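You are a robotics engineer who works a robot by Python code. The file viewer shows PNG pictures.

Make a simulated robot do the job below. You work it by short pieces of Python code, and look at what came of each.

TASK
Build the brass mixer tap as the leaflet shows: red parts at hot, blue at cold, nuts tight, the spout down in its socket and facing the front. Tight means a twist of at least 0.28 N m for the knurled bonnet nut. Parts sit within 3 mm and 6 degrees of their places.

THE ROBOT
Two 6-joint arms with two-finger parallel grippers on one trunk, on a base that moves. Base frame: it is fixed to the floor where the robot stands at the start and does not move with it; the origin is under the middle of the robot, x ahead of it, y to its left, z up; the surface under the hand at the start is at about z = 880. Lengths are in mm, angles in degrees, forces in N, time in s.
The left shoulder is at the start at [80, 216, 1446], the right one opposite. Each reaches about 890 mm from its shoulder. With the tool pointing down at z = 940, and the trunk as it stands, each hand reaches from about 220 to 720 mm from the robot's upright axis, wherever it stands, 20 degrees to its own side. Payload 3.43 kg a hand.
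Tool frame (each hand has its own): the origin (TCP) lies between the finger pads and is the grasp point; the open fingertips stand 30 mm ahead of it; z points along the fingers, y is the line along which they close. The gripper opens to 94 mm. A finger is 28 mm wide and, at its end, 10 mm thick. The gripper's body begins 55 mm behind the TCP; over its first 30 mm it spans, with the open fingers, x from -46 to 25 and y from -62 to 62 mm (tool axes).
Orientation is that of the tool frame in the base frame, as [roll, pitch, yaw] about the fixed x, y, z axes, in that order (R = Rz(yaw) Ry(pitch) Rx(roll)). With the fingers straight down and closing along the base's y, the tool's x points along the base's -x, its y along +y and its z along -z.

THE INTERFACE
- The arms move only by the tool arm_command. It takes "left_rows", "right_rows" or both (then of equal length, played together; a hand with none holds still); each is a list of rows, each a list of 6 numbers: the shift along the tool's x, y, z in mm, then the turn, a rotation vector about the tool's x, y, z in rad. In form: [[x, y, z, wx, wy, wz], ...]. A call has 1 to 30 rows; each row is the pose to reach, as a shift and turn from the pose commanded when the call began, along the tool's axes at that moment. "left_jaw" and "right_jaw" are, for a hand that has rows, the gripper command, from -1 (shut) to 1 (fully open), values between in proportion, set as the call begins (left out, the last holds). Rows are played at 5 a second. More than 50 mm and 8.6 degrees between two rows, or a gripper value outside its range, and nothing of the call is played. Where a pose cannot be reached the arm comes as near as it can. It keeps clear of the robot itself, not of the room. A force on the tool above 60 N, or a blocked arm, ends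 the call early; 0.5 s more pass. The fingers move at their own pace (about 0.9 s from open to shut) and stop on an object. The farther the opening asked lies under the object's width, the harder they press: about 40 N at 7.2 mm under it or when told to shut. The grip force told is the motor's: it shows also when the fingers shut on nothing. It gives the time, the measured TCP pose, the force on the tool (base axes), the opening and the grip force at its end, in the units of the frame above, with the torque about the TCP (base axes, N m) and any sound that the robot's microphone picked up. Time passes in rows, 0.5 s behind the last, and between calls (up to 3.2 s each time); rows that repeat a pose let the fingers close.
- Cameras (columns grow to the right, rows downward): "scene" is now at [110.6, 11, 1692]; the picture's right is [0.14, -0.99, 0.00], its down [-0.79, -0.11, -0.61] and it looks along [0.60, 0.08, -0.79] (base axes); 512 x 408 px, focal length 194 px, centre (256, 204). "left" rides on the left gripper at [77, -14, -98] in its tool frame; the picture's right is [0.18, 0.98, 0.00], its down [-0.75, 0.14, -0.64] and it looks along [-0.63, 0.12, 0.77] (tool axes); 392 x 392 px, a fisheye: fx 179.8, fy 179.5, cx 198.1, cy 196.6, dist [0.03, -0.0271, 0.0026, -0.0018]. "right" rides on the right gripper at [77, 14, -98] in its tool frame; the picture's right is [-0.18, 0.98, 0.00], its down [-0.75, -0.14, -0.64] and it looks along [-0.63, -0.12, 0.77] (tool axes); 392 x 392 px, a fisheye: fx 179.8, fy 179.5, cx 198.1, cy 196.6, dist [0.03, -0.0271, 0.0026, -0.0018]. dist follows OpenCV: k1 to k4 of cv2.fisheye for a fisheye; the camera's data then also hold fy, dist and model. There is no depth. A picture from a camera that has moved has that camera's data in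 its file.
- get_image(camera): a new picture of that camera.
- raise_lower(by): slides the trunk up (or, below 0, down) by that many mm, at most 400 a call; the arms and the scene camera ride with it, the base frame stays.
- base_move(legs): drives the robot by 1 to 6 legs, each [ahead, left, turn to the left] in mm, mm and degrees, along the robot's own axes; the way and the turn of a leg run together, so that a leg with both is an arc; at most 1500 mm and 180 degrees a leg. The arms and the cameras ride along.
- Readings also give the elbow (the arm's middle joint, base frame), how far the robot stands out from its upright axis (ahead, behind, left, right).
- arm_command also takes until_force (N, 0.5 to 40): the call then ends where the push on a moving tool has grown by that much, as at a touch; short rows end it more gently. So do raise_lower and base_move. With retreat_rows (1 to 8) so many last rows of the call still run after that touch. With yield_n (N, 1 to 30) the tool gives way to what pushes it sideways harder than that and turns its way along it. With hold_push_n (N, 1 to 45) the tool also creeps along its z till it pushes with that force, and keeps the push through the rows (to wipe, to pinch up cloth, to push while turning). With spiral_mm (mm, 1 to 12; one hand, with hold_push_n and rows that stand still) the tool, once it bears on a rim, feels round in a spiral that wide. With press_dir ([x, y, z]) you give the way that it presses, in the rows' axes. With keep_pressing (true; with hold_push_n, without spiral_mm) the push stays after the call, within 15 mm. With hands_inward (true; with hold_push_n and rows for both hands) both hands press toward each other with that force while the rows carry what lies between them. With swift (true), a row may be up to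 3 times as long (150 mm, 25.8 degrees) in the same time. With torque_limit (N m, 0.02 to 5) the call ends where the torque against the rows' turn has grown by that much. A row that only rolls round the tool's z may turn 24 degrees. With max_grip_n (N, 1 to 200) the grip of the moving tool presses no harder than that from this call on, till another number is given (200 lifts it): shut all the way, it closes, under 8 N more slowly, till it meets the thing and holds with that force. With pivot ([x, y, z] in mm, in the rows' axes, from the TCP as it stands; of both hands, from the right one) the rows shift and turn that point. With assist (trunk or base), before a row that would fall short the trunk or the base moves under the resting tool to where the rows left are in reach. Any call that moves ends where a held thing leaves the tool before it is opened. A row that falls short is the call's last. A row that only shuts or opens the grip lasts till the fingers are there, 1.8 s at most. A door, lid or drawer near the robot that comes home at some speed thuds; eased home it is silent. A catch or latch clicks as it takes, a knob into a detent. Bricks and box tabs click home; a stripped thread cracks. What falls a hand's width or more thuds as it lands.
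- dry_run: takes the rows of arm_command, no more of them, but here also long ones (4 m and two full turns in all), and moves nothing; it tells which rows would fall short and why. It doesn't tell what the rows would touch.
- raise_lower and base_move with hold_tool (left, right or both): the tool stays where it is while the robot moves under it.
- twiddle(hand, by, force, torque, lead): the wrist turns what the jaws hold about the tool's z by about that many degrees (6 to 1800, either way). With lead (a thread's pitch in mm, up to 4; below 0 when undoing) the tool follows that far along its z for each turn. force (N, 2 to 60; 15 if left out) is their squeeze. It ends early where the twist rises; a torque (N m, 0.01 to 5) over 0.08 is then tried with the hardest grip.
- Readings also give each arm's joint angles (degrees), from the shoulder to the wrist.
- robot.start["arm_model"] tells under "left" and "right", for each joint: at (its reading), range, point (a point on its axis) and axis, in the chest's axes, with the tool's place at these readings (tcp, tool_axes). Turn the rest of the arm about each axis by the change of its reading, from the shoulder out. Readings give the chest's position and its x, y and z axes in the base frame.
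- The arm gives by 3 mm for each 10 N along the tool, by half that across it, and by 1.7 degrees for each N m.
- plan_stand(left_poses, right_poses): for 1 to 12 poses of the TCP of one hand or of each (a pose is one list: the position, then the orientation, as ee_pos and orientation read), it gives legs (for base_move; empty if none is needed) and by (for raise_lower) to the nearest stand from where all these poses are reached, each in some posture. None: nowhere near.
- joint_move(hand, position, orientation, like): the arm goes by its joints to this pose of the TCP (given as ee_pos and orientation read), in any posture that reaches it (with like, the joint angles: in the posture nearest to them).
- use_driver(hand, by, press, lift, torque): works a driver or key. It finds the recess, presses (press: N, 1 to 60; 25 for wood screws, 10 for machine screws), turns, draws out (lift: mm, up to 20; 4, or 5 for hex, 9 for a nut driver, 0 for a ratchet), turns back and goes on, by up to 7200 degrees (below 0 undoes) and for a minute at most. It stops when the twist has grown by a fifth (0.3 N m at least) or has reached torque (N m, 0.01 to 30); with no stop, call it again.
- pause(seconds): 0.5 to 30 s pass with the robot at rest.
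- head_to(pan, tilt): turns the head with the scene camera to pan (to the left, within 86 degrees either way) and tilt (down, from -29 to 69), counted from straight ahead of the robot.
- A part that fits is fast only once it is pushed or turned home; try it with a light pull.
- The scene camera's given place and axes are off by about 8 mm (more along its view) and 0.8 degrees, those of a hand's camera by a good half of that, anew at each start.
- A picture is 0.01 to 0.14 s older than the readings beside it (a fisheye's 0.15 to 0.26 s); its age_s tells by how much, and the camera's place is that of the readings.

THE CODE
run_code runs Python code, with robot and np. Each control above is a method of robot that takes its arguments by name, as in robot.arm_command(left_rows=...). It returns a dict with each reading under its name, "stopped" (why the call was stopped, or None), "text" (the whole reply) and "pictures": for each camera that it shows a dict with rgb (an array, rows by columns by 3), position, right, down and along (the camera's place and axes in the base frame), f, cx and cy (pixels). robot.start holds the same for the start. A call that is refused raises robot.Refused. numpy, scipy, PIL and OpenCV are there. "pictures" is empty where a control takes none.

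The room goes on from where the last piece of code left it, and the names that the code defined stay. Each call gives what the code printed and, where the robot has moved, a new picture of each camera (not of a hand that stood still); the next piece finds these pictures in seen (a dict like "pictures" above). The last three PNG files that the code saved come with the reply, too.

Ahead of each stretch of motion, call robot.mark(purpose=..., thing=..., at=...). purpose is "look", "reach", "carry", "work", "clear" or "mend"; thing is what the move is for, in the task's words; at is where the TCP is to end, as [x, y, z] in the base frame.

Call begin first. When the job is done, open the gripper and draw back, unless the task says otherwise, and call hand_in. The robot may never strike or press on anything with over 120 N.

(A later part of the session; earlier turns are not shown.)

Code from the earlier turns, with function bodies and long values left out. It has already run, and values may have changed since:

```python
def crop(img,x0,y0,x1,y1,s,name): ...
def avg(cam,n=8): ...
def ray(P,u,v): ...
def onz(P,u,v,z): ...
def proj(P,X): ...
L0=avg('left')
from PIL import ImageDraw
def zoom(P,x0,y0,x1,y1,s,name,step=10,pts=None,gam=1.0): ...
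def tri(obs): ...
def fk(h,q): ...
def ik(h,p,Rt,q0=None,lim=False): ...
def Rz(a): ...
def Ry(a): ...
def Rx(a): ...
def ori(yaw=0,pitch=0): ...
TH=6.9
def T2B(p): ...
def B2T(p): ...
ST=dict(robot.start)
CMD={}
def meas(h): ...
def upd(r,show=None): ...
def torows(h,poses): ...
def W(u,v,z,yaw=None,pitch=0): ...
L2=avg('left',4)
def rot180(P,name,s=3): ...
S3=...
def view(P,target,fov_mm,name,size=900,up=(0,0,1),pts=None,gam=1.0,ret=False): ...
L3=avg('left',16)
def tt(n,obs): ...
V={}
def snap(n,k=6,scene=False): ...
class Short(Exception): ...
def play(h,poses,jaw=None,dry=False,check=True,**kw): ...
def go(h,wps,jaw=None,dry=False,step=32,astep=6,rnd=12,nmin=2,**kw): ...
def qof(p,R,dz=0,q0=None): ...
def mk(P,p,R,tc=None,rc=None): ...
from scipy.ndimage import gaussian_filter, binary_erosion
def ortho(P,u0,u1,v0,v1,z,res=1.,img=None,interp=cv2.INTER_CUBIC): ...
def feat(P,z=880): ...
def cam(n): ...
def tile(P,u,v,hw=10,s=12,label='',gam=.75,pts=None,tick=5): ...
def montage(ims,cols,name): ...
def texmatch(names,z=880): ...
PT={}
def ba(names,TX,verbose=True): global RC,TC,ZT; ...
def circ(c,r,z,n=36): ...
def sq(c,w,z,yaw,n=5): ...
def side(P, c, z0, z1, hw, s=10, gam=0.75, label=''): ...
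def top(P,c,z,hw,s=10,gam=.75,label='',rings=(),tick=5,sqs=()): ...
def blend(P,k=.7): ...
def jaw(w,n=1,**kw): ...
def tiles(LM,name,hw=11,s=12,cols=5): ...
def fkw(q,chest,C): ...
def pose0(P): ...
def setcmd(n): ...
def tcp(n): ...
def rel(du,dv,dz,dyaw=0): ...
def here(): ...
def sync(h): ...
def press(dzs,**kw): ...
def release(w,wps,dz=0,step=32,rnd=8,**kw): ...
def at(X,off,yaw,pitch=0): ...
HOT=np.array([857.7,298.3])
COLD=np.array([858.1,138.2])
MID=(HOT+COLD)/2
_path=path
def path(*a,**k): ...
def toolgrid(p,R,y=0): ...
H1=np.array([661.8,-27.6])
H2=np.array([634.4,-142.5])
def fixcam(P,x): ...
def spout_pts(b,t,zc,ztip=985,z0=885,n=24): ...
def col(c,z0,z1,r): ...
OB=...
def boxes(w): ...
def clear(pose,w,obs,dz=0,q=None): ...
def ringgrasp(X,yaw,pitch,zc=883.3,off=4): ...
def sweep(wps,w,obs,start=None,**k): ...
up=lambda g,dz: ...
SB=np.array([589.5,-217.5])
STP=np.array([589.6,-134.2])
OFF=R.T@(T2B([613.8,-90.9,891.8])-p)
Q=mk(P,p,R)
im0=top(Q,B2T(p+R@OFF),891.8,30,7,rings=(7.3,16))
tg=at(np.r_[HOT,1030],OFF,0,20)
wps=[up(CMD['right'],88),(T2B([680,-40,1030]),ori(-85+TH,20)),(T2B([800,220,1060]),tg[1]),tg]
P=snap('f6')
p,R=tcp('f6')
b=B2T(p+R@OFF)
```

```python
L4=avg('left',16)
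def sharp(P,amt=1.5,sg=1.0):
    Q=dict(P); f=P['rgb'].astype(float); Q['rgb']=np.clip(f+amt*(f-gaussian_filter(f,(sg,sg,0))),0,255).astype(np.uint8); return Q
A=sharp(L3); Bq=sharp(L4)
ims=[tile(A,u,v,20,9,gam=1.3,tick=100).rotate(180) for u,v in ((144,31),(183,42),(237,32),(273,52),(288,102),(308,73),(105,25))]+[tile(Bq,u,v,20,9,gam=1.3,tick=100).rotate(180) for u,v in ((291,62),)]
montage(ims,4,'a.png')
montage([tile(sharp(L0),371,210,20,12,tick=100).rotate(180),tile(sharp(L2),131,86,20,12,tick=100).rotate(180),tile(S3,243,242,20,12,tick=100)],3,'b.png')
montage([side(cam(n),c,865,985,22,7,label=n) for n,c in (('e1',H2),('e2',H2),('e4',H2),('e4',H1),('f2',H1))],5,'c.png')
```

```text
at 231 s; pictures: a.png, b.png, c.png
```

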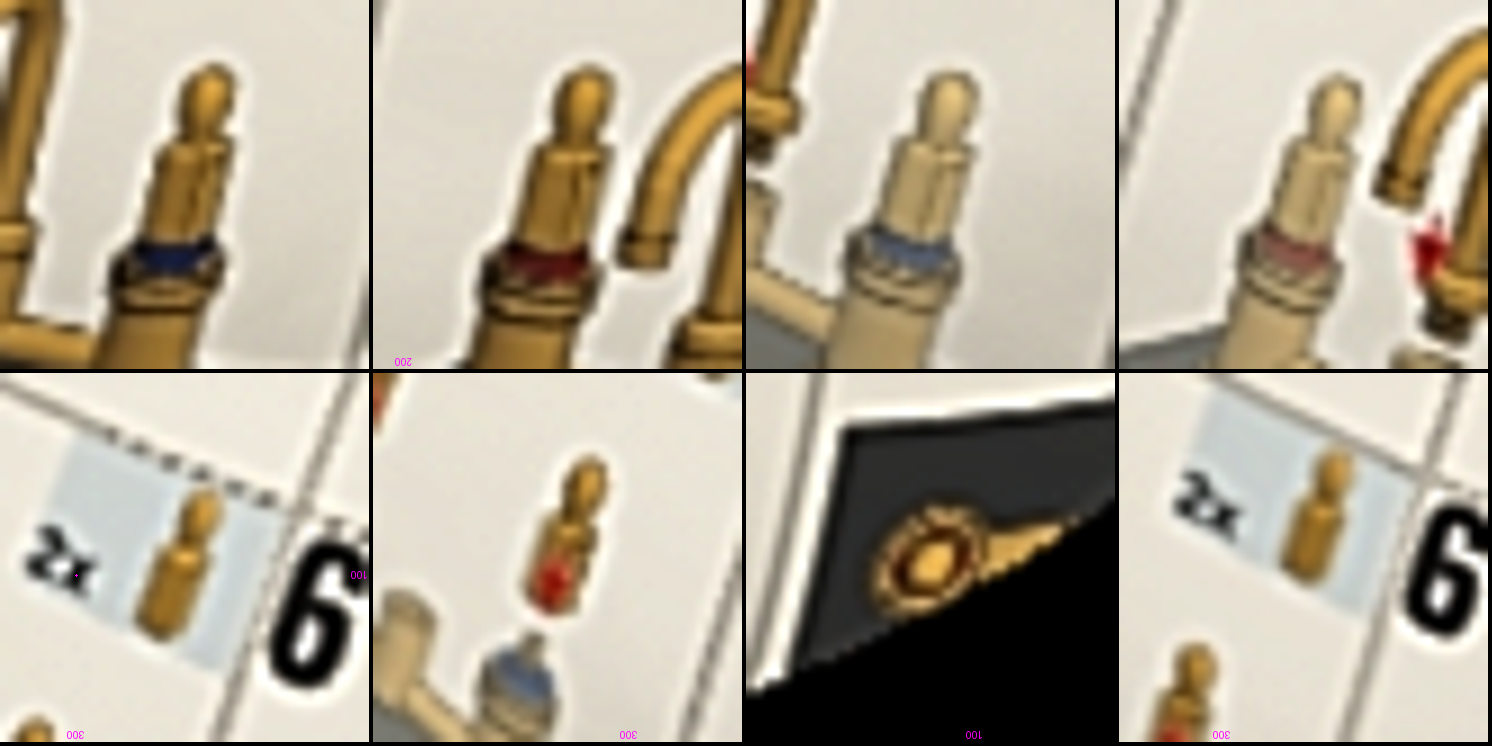

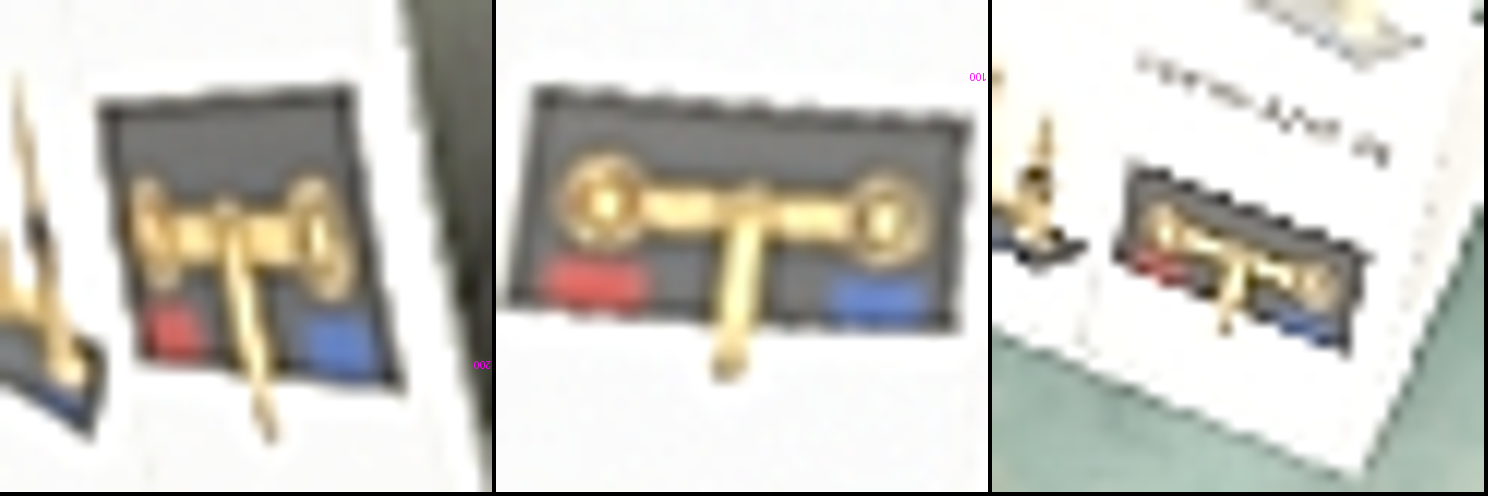

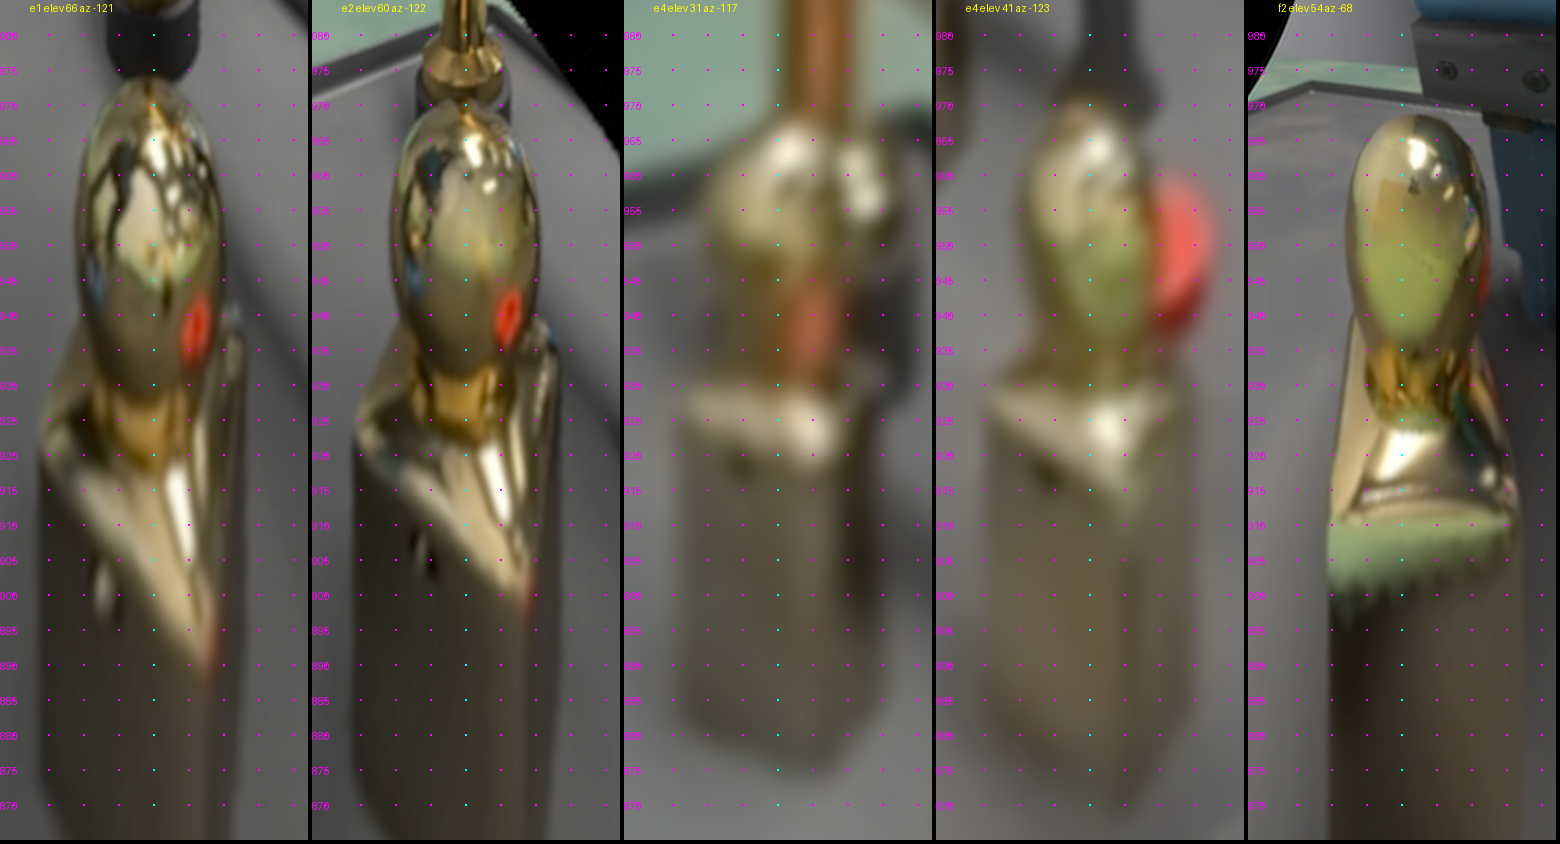

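```python
for yaw in (33.4,-56.6):
  for pitch in (-8,-12,-16,-20,-25):
    row=[]
    for zt in (900,906,912,916):
        pose=at(np.r_[H2,zt],[0,0,30],yaw,pitch); q,ok=qof(*pose,q0=[30,10,0,95,0,-105,-15-yaw]); c=min(clear(up(pose,d),32,['spout'],0,qof(*up(pose,d),q0=q)[0])['spout'] for d in (0,)); q2,ok2=qof(*up(pose,60),q0=q)
        row.append((zt,c,int(q[5]),int(q2[5])))
    pl_=at(np.r_[COLD,992.5+30],[0,0,30],yaw-33.4,pitch); print(yaw,pitch,row,qof(*pl_,q0=[6,35,0,60,0,-100,9-yaw+33])[0].round(),qof(*up(pl_,70),q0=[6,35,0,60,0,-100,9-yaw+33])[1])
```

```text
33.4 -8 [(900, (-8, 2), -98, -108), (906, (-8, 2), -99, -109), (912, (-8, 2), -100, -110), (916, (-8, 2), -101, -111)] [   6.   41.    0.   56.    1. -105.    9.] False
33.4 -12 [(900, (-8, 2), -99, -110), (906, (-8, 2), -100, -111), (912, (-8, 2), -101, -112), (916, (-8, 2), -102, -112)] [   7.   45.    0.   48.    2. -105.    9.] False
33.4 -16 [(900, (-8, 2), -101, -111), (906, (-8, 2), -102, -112), (912, (-8, 2), -103, -113), (916, (-5, 2), -103, -114)] [   7.   50.    0.   38.    2. -104.    8.] False
33.4 -20 [(900, (-8, 2), -102, -112), (906, (-8, 2), -103, -113), (912, (-2, 2), -104, -114), (916, (2, 2), -105, -115)] [  7.  59.   0.  19.   3. -97.   8.] False
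33.4 -25 [(900, (-4, 2), -103, -114), (906, (1, 2), -105, -115), (912, (7, 2), -106, -116), (916, (10, 2), -106, -116)] [  7.  62.   0.  12.   3. -97.   8.] True
-56.6 -8 [(900, (-3, 4), -101, -111), (906, (-3, 4), -102, -112), (912, (-3, 4), -103, -113), (916, (-4, 0), -103, -114)] [   9.   33.    0.   70.    8. -102.   98.] True
-56.6 -12 [(900, (4, 4), -103, -114), (906, (3, 4), -104, -115), (912, (1, 0), -105, -116), (916, (-2, 0), -106, -116)] [  11.   33.    0.   70.   12. -101.   97.] True
-56.6 -16 [(900, (7, 0), -105, -116), (906, (5, 0), -106, -117), (912, (1, 0), -107, -118), (916, (-3, 0), -108, -119)] [  13.   33.    0.   69.   16. -101.   96.] True
-56.6 -20 [(900, (7, 0), -107, -118), (906, (4, 0), -108, -119), (912, (0, 0), -109, -120), (916, (-3, 0), -110, -121)] [  14.   33.    0.   69.   20. -100.   95.] True
-56.6 -25 [(900, (6, 0), -109, -120), (906, (4, 0), -110, -121), (912, (3, 0), -111, -122), (916, (2, 0), -112, -123)] [ 16.  33.   0.  67.  25. -99.  93.] True
at 231 s; pictures: none, as the robot has not moved
```

```python
setcmd('f6')
robot.mark(purpose='clear',thing='red ring',at=up(CMD['right'],42)[0].tolist())
release(44,[up(CMD['right'],42)],step=20)
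robot.mark(purpose='reach',thing='handle',at=T2B(np.r_[H1,934]).tolist())
wps=[W(800,220,1058),W(H1[0]+8,H1[1]+15,1025,23.5),W(H1[0],H1[1],1006)]
assert sweep(wps,44,['spout','h1','h2','tap'])>8
go('right',wps,rnd=8)
P=snap('g1',scene=True); c=B2T(tcp('g1')[0]); print(c)
def rect(c,a,b,z,yaw,n=7): return [T2B(np.r_[c[:2],z]+Rz(yaw)@[x*a/2,y*b/2,0]) for t in np.linspace(-1,1,n) for x,y in ((1,t),(-1,t),(t,1),(t,-1))]
def toph(P,c,z,yaw,hw=25,s=10,**k):
    im=top(P,c,z,hw,s,**k); D=ImageDraw.Draw(im)
    for p in rect(c,20,22.3,z,yaw): p=B2T(p); X=(hw-(p[1]-c[1]))*s;Y=(hw-(p[0]-c[0]))*s; D.rectangle([X-.5,Y-.5,X+.5,Y+.5],fill=(0,255,255))
    return im
montage([toph(cam(n),H1,881.8,23.5,label=n,gam=.6) for n in ('g1','f1','f2','e1','c3','a2')],3,'b.png')
```

```text
tcp [ 856.39  298.3  1018.63]
t 233.7 T [ 855.46  296.88 1059.8 ] ori [180.0, 19.9, -173.1] F [0.3, -0.2, -0.4] M [0.0, 0.03, -0.02] w 44.0 gf 0.1 q [-12.5, 30.8, 0.0, 73.4, -9.1, -86.4, 26.7] chest [149.7, 257.5, 1503.1]
>> right joints allow a turn about the tool's z of: [140.0, -200.0]
  meas-cmd [-0.93 -1.42 -0.83] [-0.31  0.28  0.04]
{'spout': ((82, 0), array([ 662.,  -28., 1006.])), 'h1': ((19, 5), array([ 662.,  -27., 1007.])), 'h2': ((76, 5), array([ 662.,  -28., 1006.])), 'tap': ((18, 8), array([ 846.,  283., 1060.]))}
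t 237.0 T [ 659.41  -28.83 1006.1 ] ori [-179.8, -0.1, -149.5] F [-0.7, 0.2, -0.1] M [0.0, 0.02, 0.03] w 44.0 gf 0.2 q [27.8, 1.2, 0.0, 108.0, -0.1, -109.2, -36.3] chest [148.4, 257.6, 1503.1]
>> right joints allow a turn about the tool's z of: [200.0, -130.0]
  meas-cmd [-2.39 -1.23  0.1 ] [-0.22 -0.02  0.1 ]
[ 659.68  -28.23 1006.46]
at 237 s; pictures: scene, right, b.png
```

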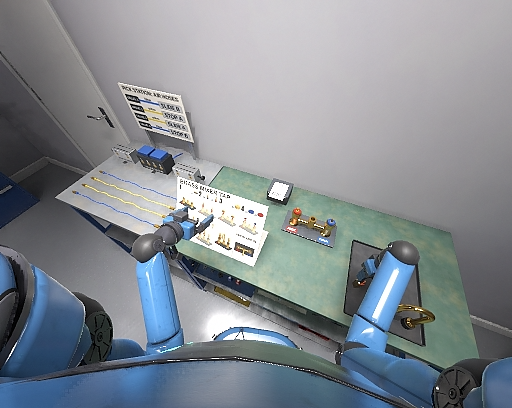

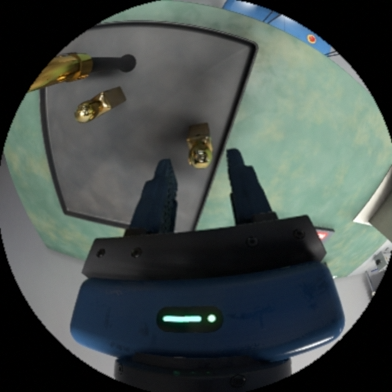

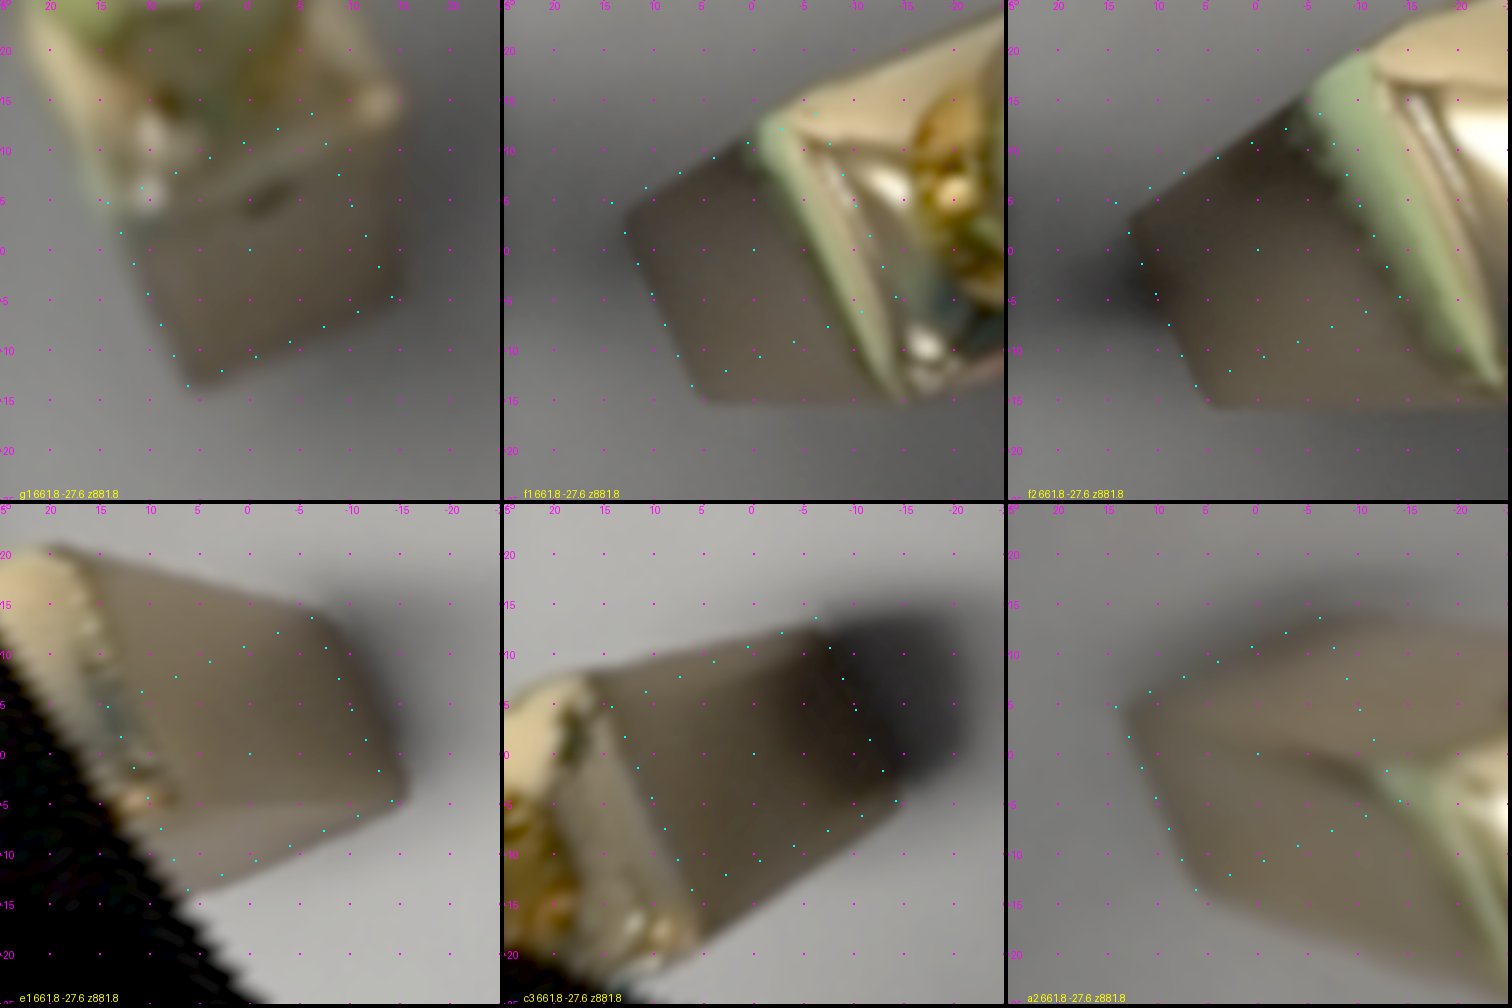

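```python
setcmd('g1'); H1=np.array([661.1,-28.3])
r=go('right',[W(H1[0],H1[1],998,23.5),W(H1[0],H1[1],934)],jaw=36,step=14,rnd=2,until_force=3)
P=snap('g2'); p,R=tcp('g2'); c=B2T(p); print(c)
montage([toph(cam('g2'),c,881.8,23.5,gam=.6),toph(cam('g2'),c,926,23.5,gam=.6),toph(cam('g2'),H2,881.8,33.4,gam=.6)],3,'b.png')
```

```text
tcp [ 659.68  -28.23 1006.46]
t 240.4 T [659.83 -28.68 934.3 ] ori [-179.8, -0.1, -149.5] F [-0.7, 0.3, -0.4] M [-0.02, -0.04, 0.0] w 36.6 gf 0.1 q [27.6, 0.2, 0.0, 96.2, -0.1, -96.4, -36.1] chest [148.6, 257.6, 1503.1]
>> right joints allow a turn about the tool's z of: [200.0, -130.0]
  meas-cmd [-1.27 -0.38  0.3 ] [-0.22 -0.02  0.1 ]
[660.8  -27.37 934.56]
at 240 s; pictures: scene, right, b.png
```

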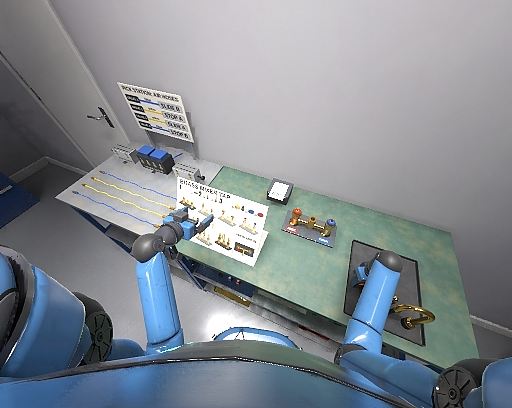

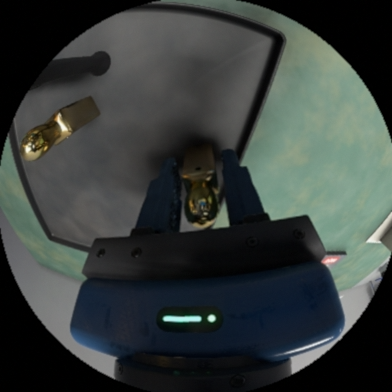

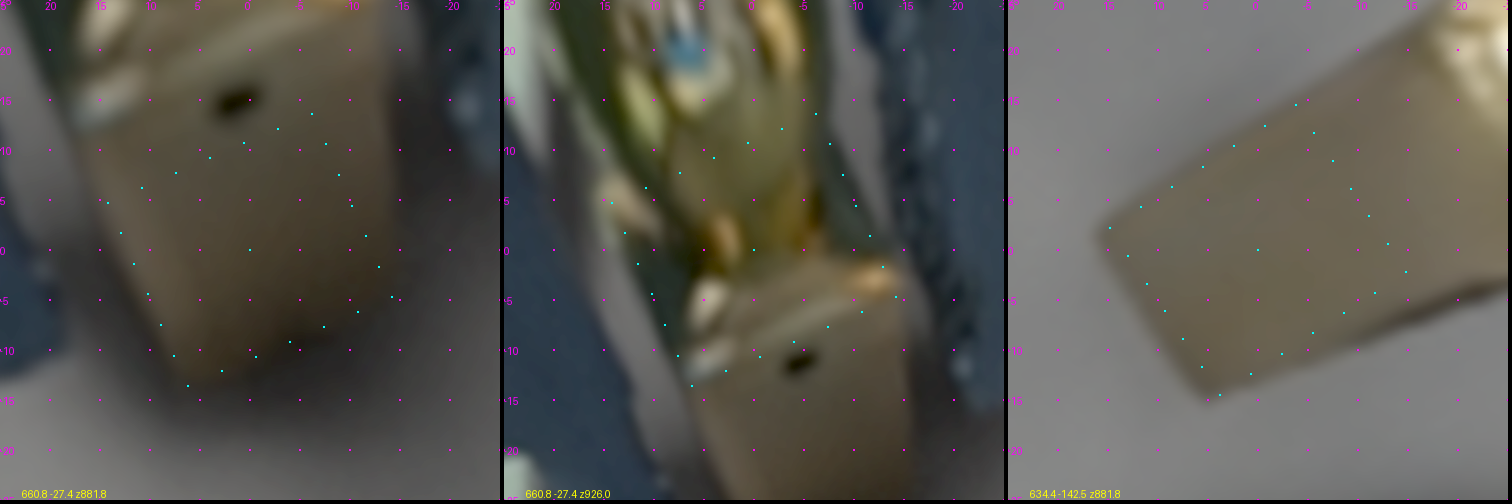

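```python
jaw(0,max_grip_n=40)
assert 17<ST['right_grip_width']<24
P=snap('g3'); setcmd('g2'); HZ=B2T(tcp('g2')[0])[2]-881.8; print(HZ)
def path(*a,**k):
    ps=_path(*a,**k)
    while len(ps)>1 and len(ps)<30 and np.linalg.norm(ps[-1][0]-ps[-2][0])>1.2:
        ps=ps[:-1]+[(ps[-1][0]*.85+ps[-2][0]*.15,ps[-1][1]),ps[-1]]
    return ps
robot.mark(purpose='carry',thing='handle',at=T2B(np.r_[HOT,992.5+HZ]).tolist())
go('right',[up(CMD['right'],50),W(790,210,1075,3),W(HOT[0]-4,HOT[1]-5,1082,.2),W(HOT[0],HOT[1],1071)],rnd=6)
P=snap('g4'); p,R=tcp('g4'); b=B2T(p+R@[0,0,HZ]); print(B2T(p),b)
montage([toph(cam('g4'),b,b[2],.2,30,7),top(cam('g4'),HOT,992.5,30,7,rings=(7,16),sqs=[(7.5,0)]),top(cam('g4'),MID,968.3,30,7,rings=(9.5,17)),top(cam('g4'),COLD,992.5,30,7,rings=(7,16)),toph(cam('g4'),b,b[2]+44.2,.2,30,7)],3,'b.png')
```

```text
t 241.1 T [660.03 -28.7  934.  ] ori [-179.9, -0.2, -149.5] F [0.8, 0.2, -0.1] M [-0.03, 0.02, -0.01] w 28.4 gf 40.2 q [27.6, 0.2, 0.0, 96.1, -0.1, -96.4, -36.1] chest [148.6, 257.5, 1503.1]
>> right joints allow a turn about the tool's z of: [200.0, -130.0]
Traceback (most recent call last):
  File "code71", line 3, in <module>
    assert 17<ST['right_grip_width']<24
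           ^^^^^^^^^^^^^^^^^^^^^^^^^^^^
AssertionError
at 241 s; pictures: scene, right
```

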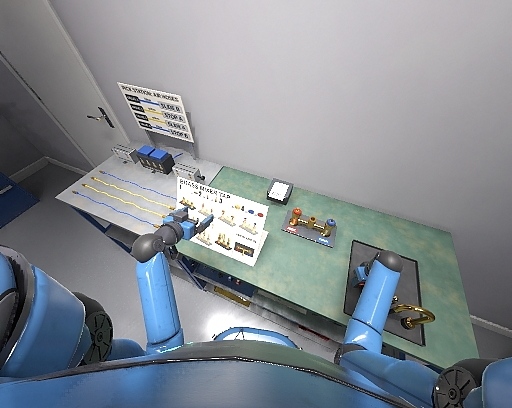

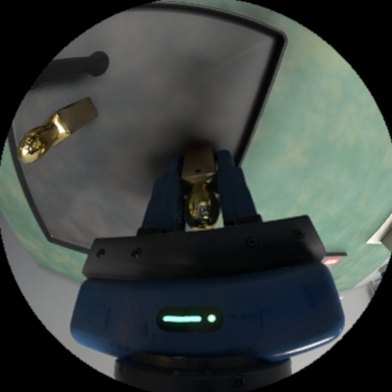

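```python
P=snap('g3',10)
montage([tile(V[n],200,187,50,7,n,gam=.5,tick=20) for n in ('g2','g3')],2,'a.png')
```

```text
at 241 s; pictures: a.png
```

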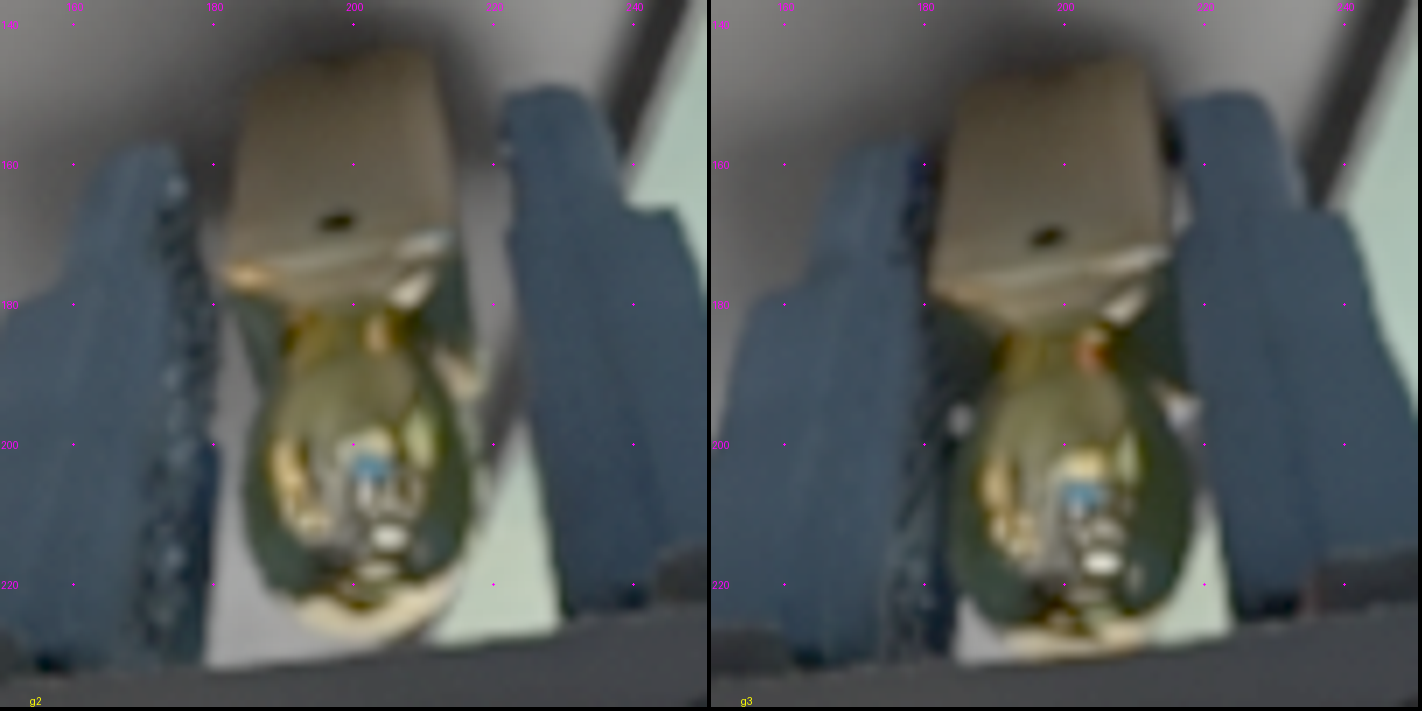

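```python
setcmd('g3'); c=B2T(tcp('g3')[0]); HZ=c[2]-881.8; print(HZ)
im0=[toph(cam('g3'),c,881.8,23.5,30,7,gam=.6),toph(cam('g3'),c,926,23.5,30,7,gam=.6)]
def path(*a,**k):
    ps=_path(*a,**k)
    while len(ps)>1 and len(ps)<30 and np.linalg.norm(ps[-1][0]-ps[-2][0])>1.2:
        ps=ps[:-1]+[(ps[-1][0]*.85+ps[-2][0]*.15,ps[-1][1]),ps[-1]]
    return ps
robot.mark(purpose='carry',thing='handle',at=T2B(np.r_[HOT,992.5+HZ]).tolist())
go('right',[up(CMD['right'],50),W(790,210,1075,3),W(HOT[0]-4,HOT[1]-5,1082,.2),W(HOT[0],HOT[1],1071)],rnd=6)
P=snap('g4'); p,R=tcp('g4'); b=B2T(p+R@[0,0,HZ]); print(B2T(p),b)
montage(im0+[top(cam('g4'),MID,968.3,30,7,rings=(9.5,17)),toph(cam('g4'),b,b[2],.2,30,7),toph(cam('g4'),b,b[2]+44.2,.2,30,7),top(cam('g4'),HOT,992.5,30,7,rings=(7,16),sqs=[(7.5,0)])],3,'b.png')
```

```text
tcp [660.76 -27.42 934.1 ]
52.301443811830154
t 244.7 T [ 858.87  296.77 1072.9 ] ori [-179.9, -0.3, -173.2] F [-0.2, -0.2, -2.0] M [-0.01, 0.01, 0.03] w 28.5 gf 40.5 q [-9.3, 44.6, 0.0, 53.1, 0.0, -97.9, 24.4] chest [149.8, 259.1, 1504.0]
>> right joints allow a turn about the tool's z of: [140.0, -190.0]
  meas-cmd [ 1.17 -1.53  1.9 ] [-0.14  0.29 -0.3 ]
[ 859.16  298.36 1072.54] [ 858.94  298.28 1020.24]
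at 245 s; pictures: scene, right, b.png
```

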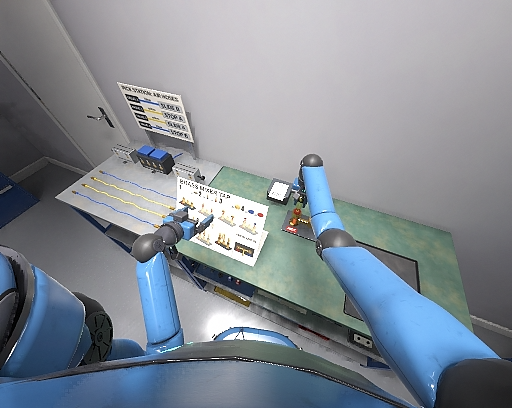

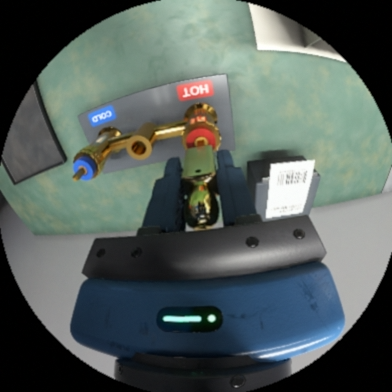

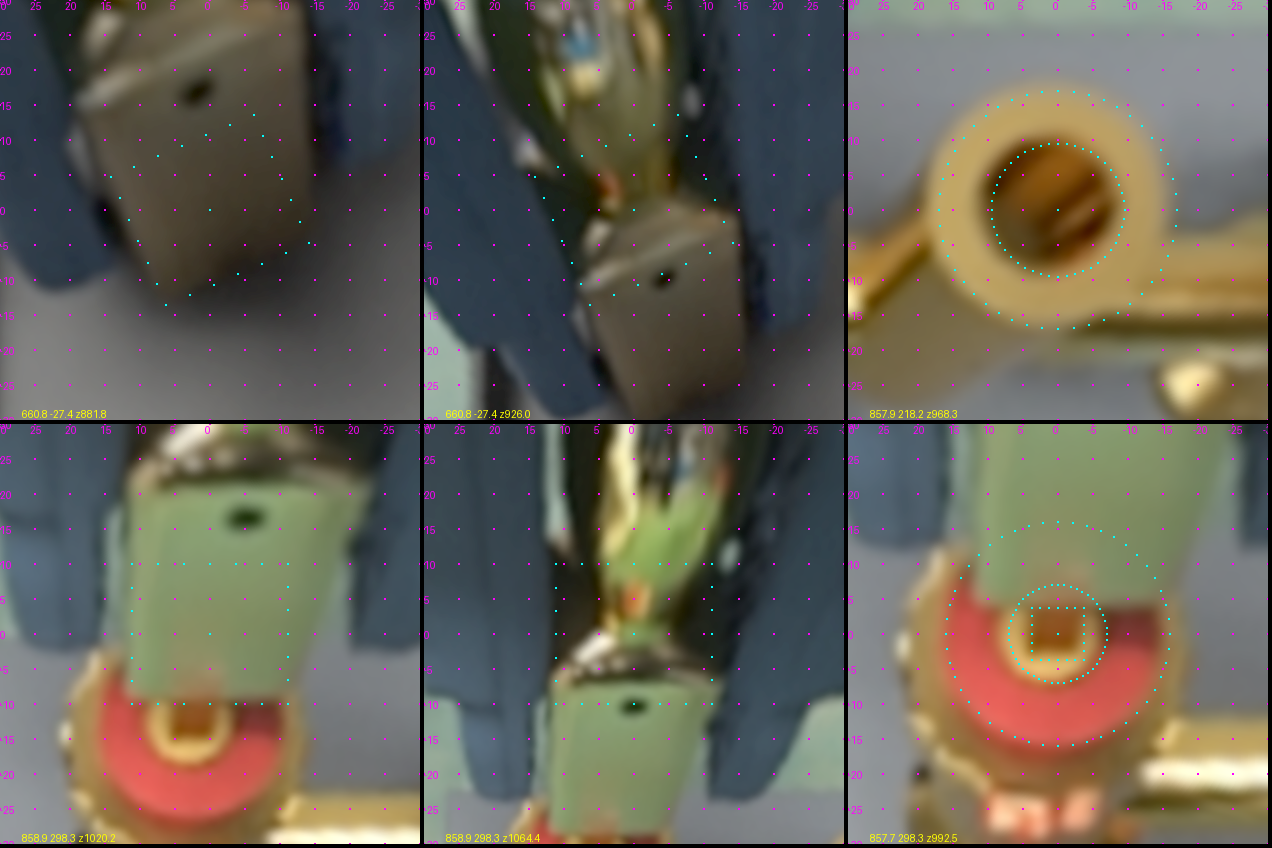

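```python
r=go('right',[rel(-1.3,.6,-3),rel(-1.3,.6,-32)],step=4.5,rnd=.5,until_force=6)
P=snap('g5'); p,R=tcp('g5'); b=B2T(p+R@[0,0,HZ]); print(B2T(p),b)
montage([top(cam('g5'),MID,968.3,30,7,rings=(9.5,17)),toph(cam('g5'),b,b[2],.2,30,7),top(cam('g5'),HOT,992.5,30,7,rings=(7,16),sqs=[(7.5,0)])],3,'b.png')
```

```text
STOPPED: stopped in row 9 (right hand): the force on the tool changed by as much as was asked; the commanded pose now lies on the row's line, as far along as the tool got
t 247.1 T [ 857.29  298.67 1045.3 ] ori [-179.9, -0.3, -173.2] F [-0.5, -0.2, -2.8] M [-0.02, 0.01, -0.02] w 28.5 gf 40.0 q [-9.4, 44.5, 0.0, 48.3, 0.0, -93.1, 24.5] chest [149.3, 259.1, 1504.0]
>> right joints allow a turn about the tool's z of: [140.0, -190.0]
>> stopped in row 9 (right hand): the force on the tool changed by as much as was asked; the commanded pose now lies on the row's line, as far along as the tool got
  meas-cmd [ 0.89 -0.23  6.3 ] [-0.14  0.29 -0.3 ]
[ 857.27  299.3  1045.67] [857.03 299.19 993.37]
at 247 s; pictures: scene, right, b.png
```

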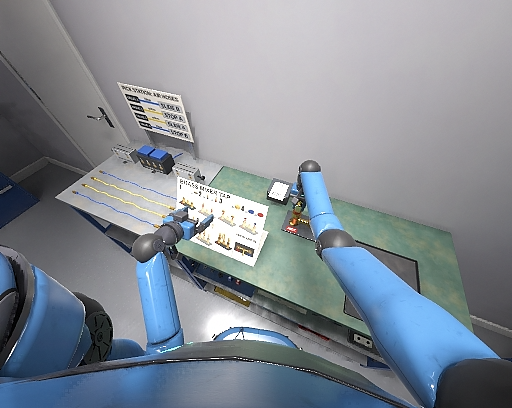

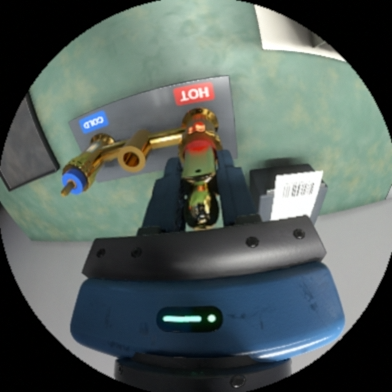

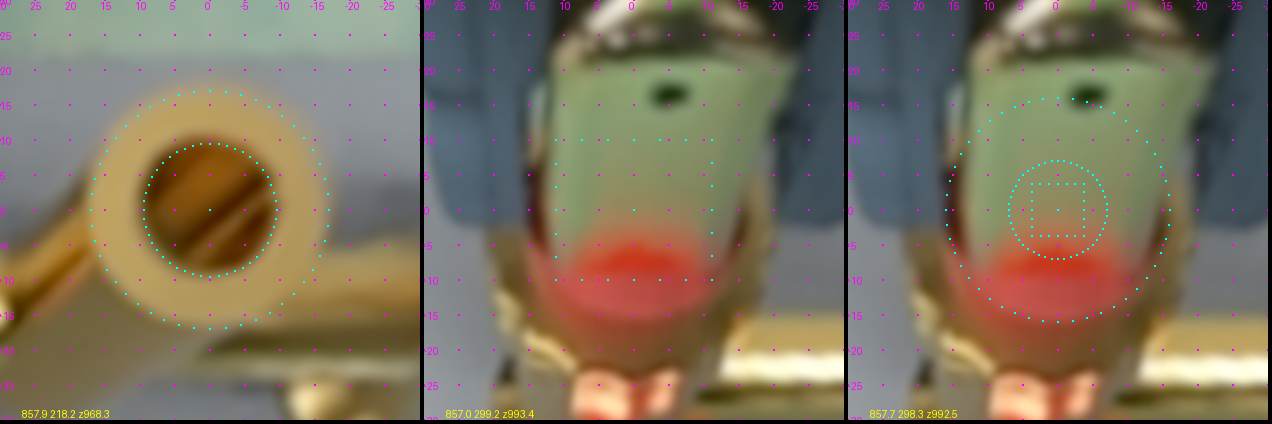

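```python
robot.mark(purpose='work',thing='handle',at=CMD['right'][0].tolist())
r=press([-3.5,-7,-10.5,-10.5,-10.5]); P=snap('g6')
r=press([5,10,13.5,13.5,13.5]); P=snap('g7')
montage([tile(V[n],199,150,30,7,n) for n in ('g5','g6','g7')],3,'a.png')
```

```text
t 248.1 T [ 857.19  298.68 1045.2 ] ori [-180.0, -0.2, -173.2] F [-4.1, -1.8, 18.0] M [-0.05, 0.2, 0.0] w 28.5 gf 39.6 q [-9.3, 45.3, 0.0, 46.5, 0.1, -92.0, 24.4] chest [145.9, 254.9, 1504.2]
>> right joints allow a turn about the tool's z of: [140.0, -190.0]
  here [ 857.79  297.7  1045.65]
t 249.2 T [ 856.71  298.04 1048.3 ] ori [-179.9, -0.3, -173.2] F [-1.4, 0.6, -2.8] M [-0.01, 0.05, -0.01] w 28.5 gf 40.1 q [-9.4, 44.5, 0.0, 48.9, 0.0, -93.6, 24.5] chest [149.3, 257.4, 1503.0]
>> right joints allow a turn about the tool's z of: [140.0, -190.0]
  here [ 857.44  298.37 1047.99]
at 249 s; pictures: scene, a.png
```

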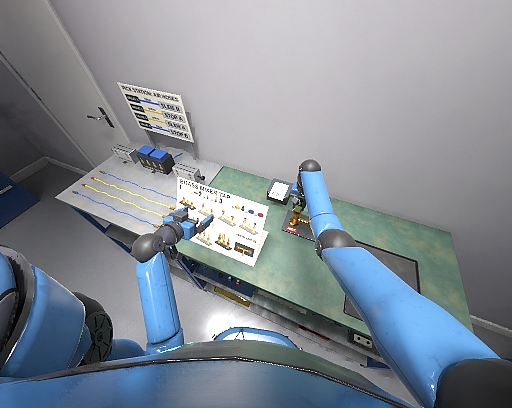

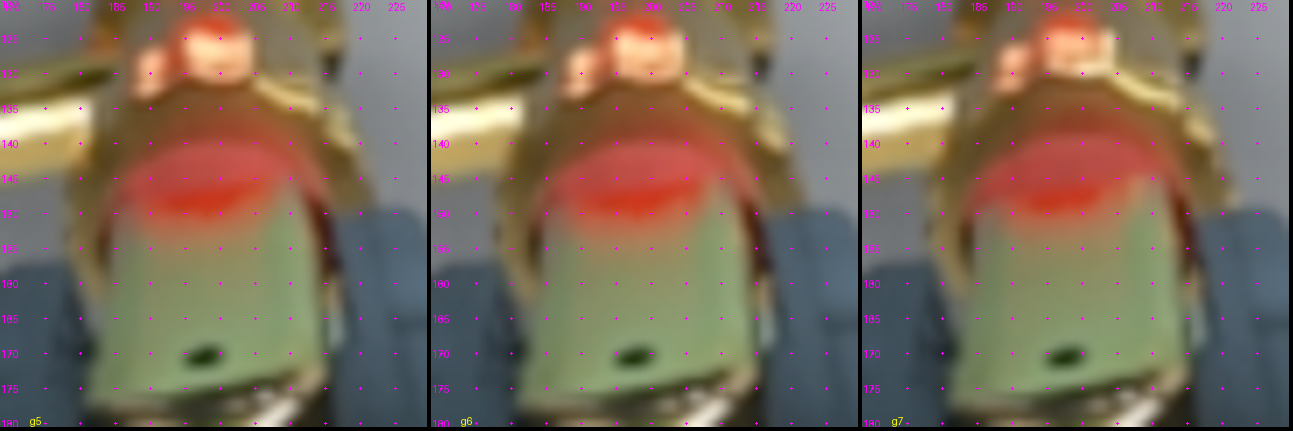

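```python
OB['tap']=np.array(col(COLD,900,960,22)+col(COLD,960,1008,6)+col(HOT,900,960,22)+col(HOT,960,1028,15)+col(HOT,1028,1068,10))
for pitch in (12,15,18,21):
    row=[]
    for zt in (898,903,908):
        pose=at(np.r_[H2,zt+12],[0,0,18],-146.6,pitch); q,ok=qof(*pose,q0=[30,10,0,95,0,-105,120]); q2,ok2=qof(*up(pose,75),q0=q)
        row.append((zt,clear(pose,38,['spout'],0,q)['spout'],int(q[5]),int(q2[5])))
    print(pitch,row)
g=at(np.r_[H2,914],[0,0,18],-146.6,18); G=B2T(g[0]); d=Rz(33.4)@[1,0,0]
def sh(g,v): return (g[0]+T2B(v),g[1])
wps=[(T2B([790,280,1065]),ori(-15+TH,0)),(T2B([745,0,1020]),ori(-120+TH,15)),sh(g,d*55+[0,0,25]),sh(g,d*40+[0,0,10])]
sweep(wps,40,['spout','h2','tap'],start=W(815,298.5,1060,0)); sweep([g],40,['spout'],start=wps[-1])
```

```text
12 [(898, (5, 1), -99, -112), (903, (5, 1), -100, -113), (908, (5, 1), -101, -114)]
15 [(898, (6, 1), -100, -113), (903, (7, 1), -101, -114), (908, (7, 1), -102, -115)]
18 [(898, (8, 1), -101, -114), (903, (8, 1), -102, -115), (908, (9, 1), -103, -116)]
21 [(898, (8, 5), -102, -115), (903, (8, 5), -103, -116), (908, (8, 5), -104, -116)]
{'spout': ((43, 1), array([ 672., -117.,  941.])), 'h2': ((15, 5), array([ 672., -117.,  941.])), 'tap': ((20, 8), array([ 814.,  298., 1060.]))}
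{'spout': ((8, 5), array([ 639., -139.,  931.]))}
at 249 s; pictures: none, as the robot has not moved
```

```python
g=at(np.r_[H2,914],[-2,0,18],-146.6,20)
wps=[(T2B([790,280,1065]),ori(-15+TH,0)),(T2B([745,0,1020]),ori(-120+TH,15)),sh(g,d*55+[0,0,25]),sh(g,d*40+[0,0,10])]
assert sweep([g],42,['spout'],start=wps[-1])>=9
sync('right'); c=B2T(CMD['right'][0])
robot.mark(purpose='clear',thing='handle',at=T2B([815,298.5,1060]).tolist())
play('right',[rel(0,0,-3)])
release(44,[W(c[0]-8,c[1],1053),W(815,298.5,1060,0)],step=20,rnd=4)
P=snap('g8')
robot.mark(purpose='reach',thing='second handle',at=g[0].tolist())
go('right',wps,rnd=10,astep=6.2)
P=snap('h1',scene=True); print(B2T(tcp('h1')[0]),B2T(g[0]))
montage([toph(cam('h1'),H2,881.8,33.4,30,8,gam=.6),top(cam('h1'),STP,882,30,8,rings=(11.3,)),top(cam('h1'),SB,903,30,8,rings=(17,))],3,'b.png')
side(cam('g8'),HOT,940,1090,30,6).save('a.png')
```

```text
{'spout': ((10, 5), array([ 641., -138.,  930.]))}
t 249.9 T [ 856.75  297.53 1045.4 ] ori [-179.9, -0.4, -173.2] F [-2.2, 0.9, -2.0] M [0.03, 0.06, -0.02] w 28.5 gf 39.9 q [-9.4, 44.6, 0.0, 48.3, 0.0, -93.1, 24.4] chest [148.9, 257.5, 1503.0]
>> right joints allow a turn about the tool's z of: [140.0, -190.0]
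  meas-cmd [-0.69 -0.84  0.41] [-0.02  0.15 -0.02]
t 252.3 T [ 814.19  297.14 1058.7 ] ori [-180.0, 0.1, -173.1] F [-0.6, -0.1, -0.5] M [0.02, 0.0, 0.0] w 43.5 gf 0.0 q [-11.1, 35.7, 0.0, 67.0, 0.0, -102.5, 26.2] chest [149.4, 257.4, 1503.0]
>> right joints allow a turn about the tool's z of: [140.0, -190.0]
  meas-cmd [-0.81 -1.36 -1.3 ] [ 0.01 -0.1   0.  ]
t 257.8 T [ 675.69 -117.43  938.1 ] ori [-179.9, 19.6, 40.5] F [-0.3, -0.1, 0.2] M [-0.04, 0.0, 0.01] w 43.5 gf 0.1 q [32.2, 13.8, 0.0, 77.6, -15.3, -103.7, 127.2] chest [149.2, 257.3, 1503.0]
>> right joints allow a turn about the tool's z of: [40.0, -300.0]
  meas-cmd [ 1.18 -1.37 -2.13] [ 0.33 -0.24  0.17]
[ 676.12 -116.85  938.01] [ 641.11 -138.08  930.23]
at 258 s; pictures: scene, right, b.png, a.png
```

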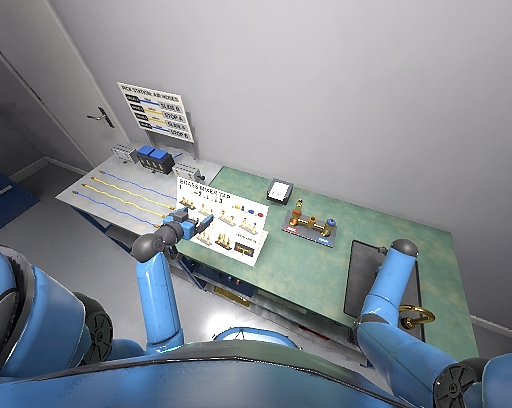

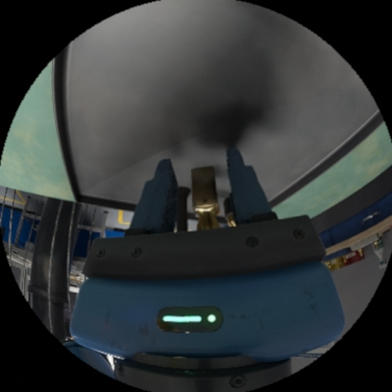

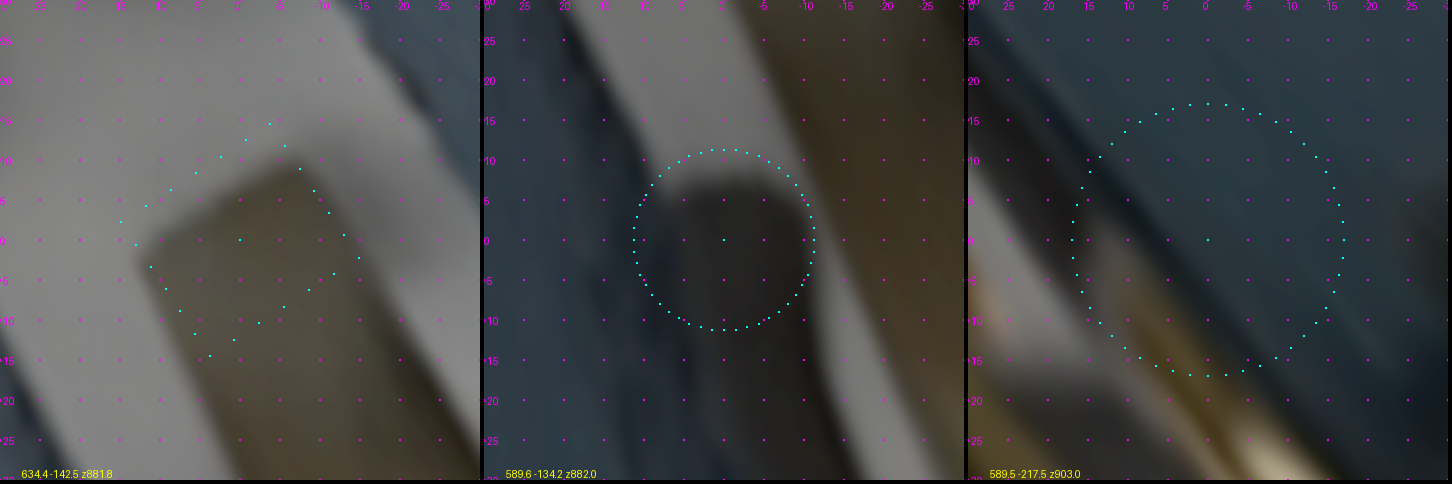

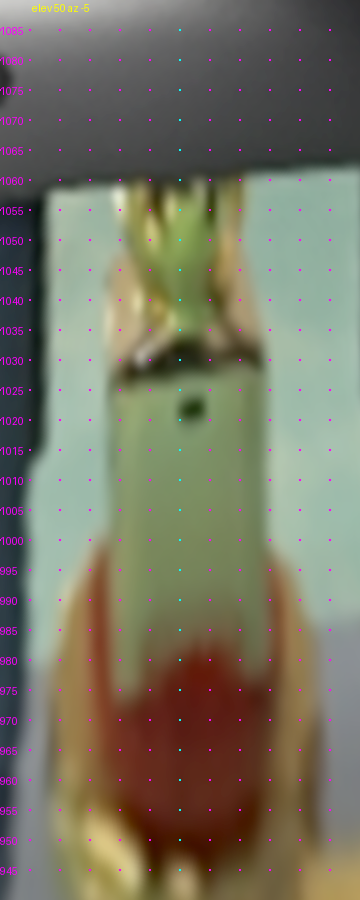

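```python
blend(V['h1'],.6)
r=go('right',[g],step=8,until_force=2.5)
P=snap('h2'); p,R=tcp('h2'); print(B2T(p),B2T(g[0]))
montage([toph(cam('h2'),H2,881.8,33.4,30,8,gam=.6),toph(cam('h2'),H2,928,33.4,30,8,gam=.6),top(cam('h2'),STP,882,30,8,rings=(11.3,))],3,'b.png')
```

```text
t 260.1 T [ 641.97 -138.83  929.4 ] ori [-179.7, 19.9, 40.6] F [-0.8, -0.5, -0.1] M [0.0, 0.02, -0.02] w 43.5 gf 0.0 q [36.2, 10.0, 0.0, 81.1, -16.4, -102.7, 123.3] chest [149.0, 257.2, 1503.0]
>> right joints allow a turn about the tool's z of: [40.0, -290.0]
  meas-cmd [ 0.86 -0.75 -0.83] [0.28 0.11 0.2 ]
[ 642.43 -137.88  929.41] [ 641.11 -138.08  930.23]
at 260 s; pictures: scene, right, b.png
```

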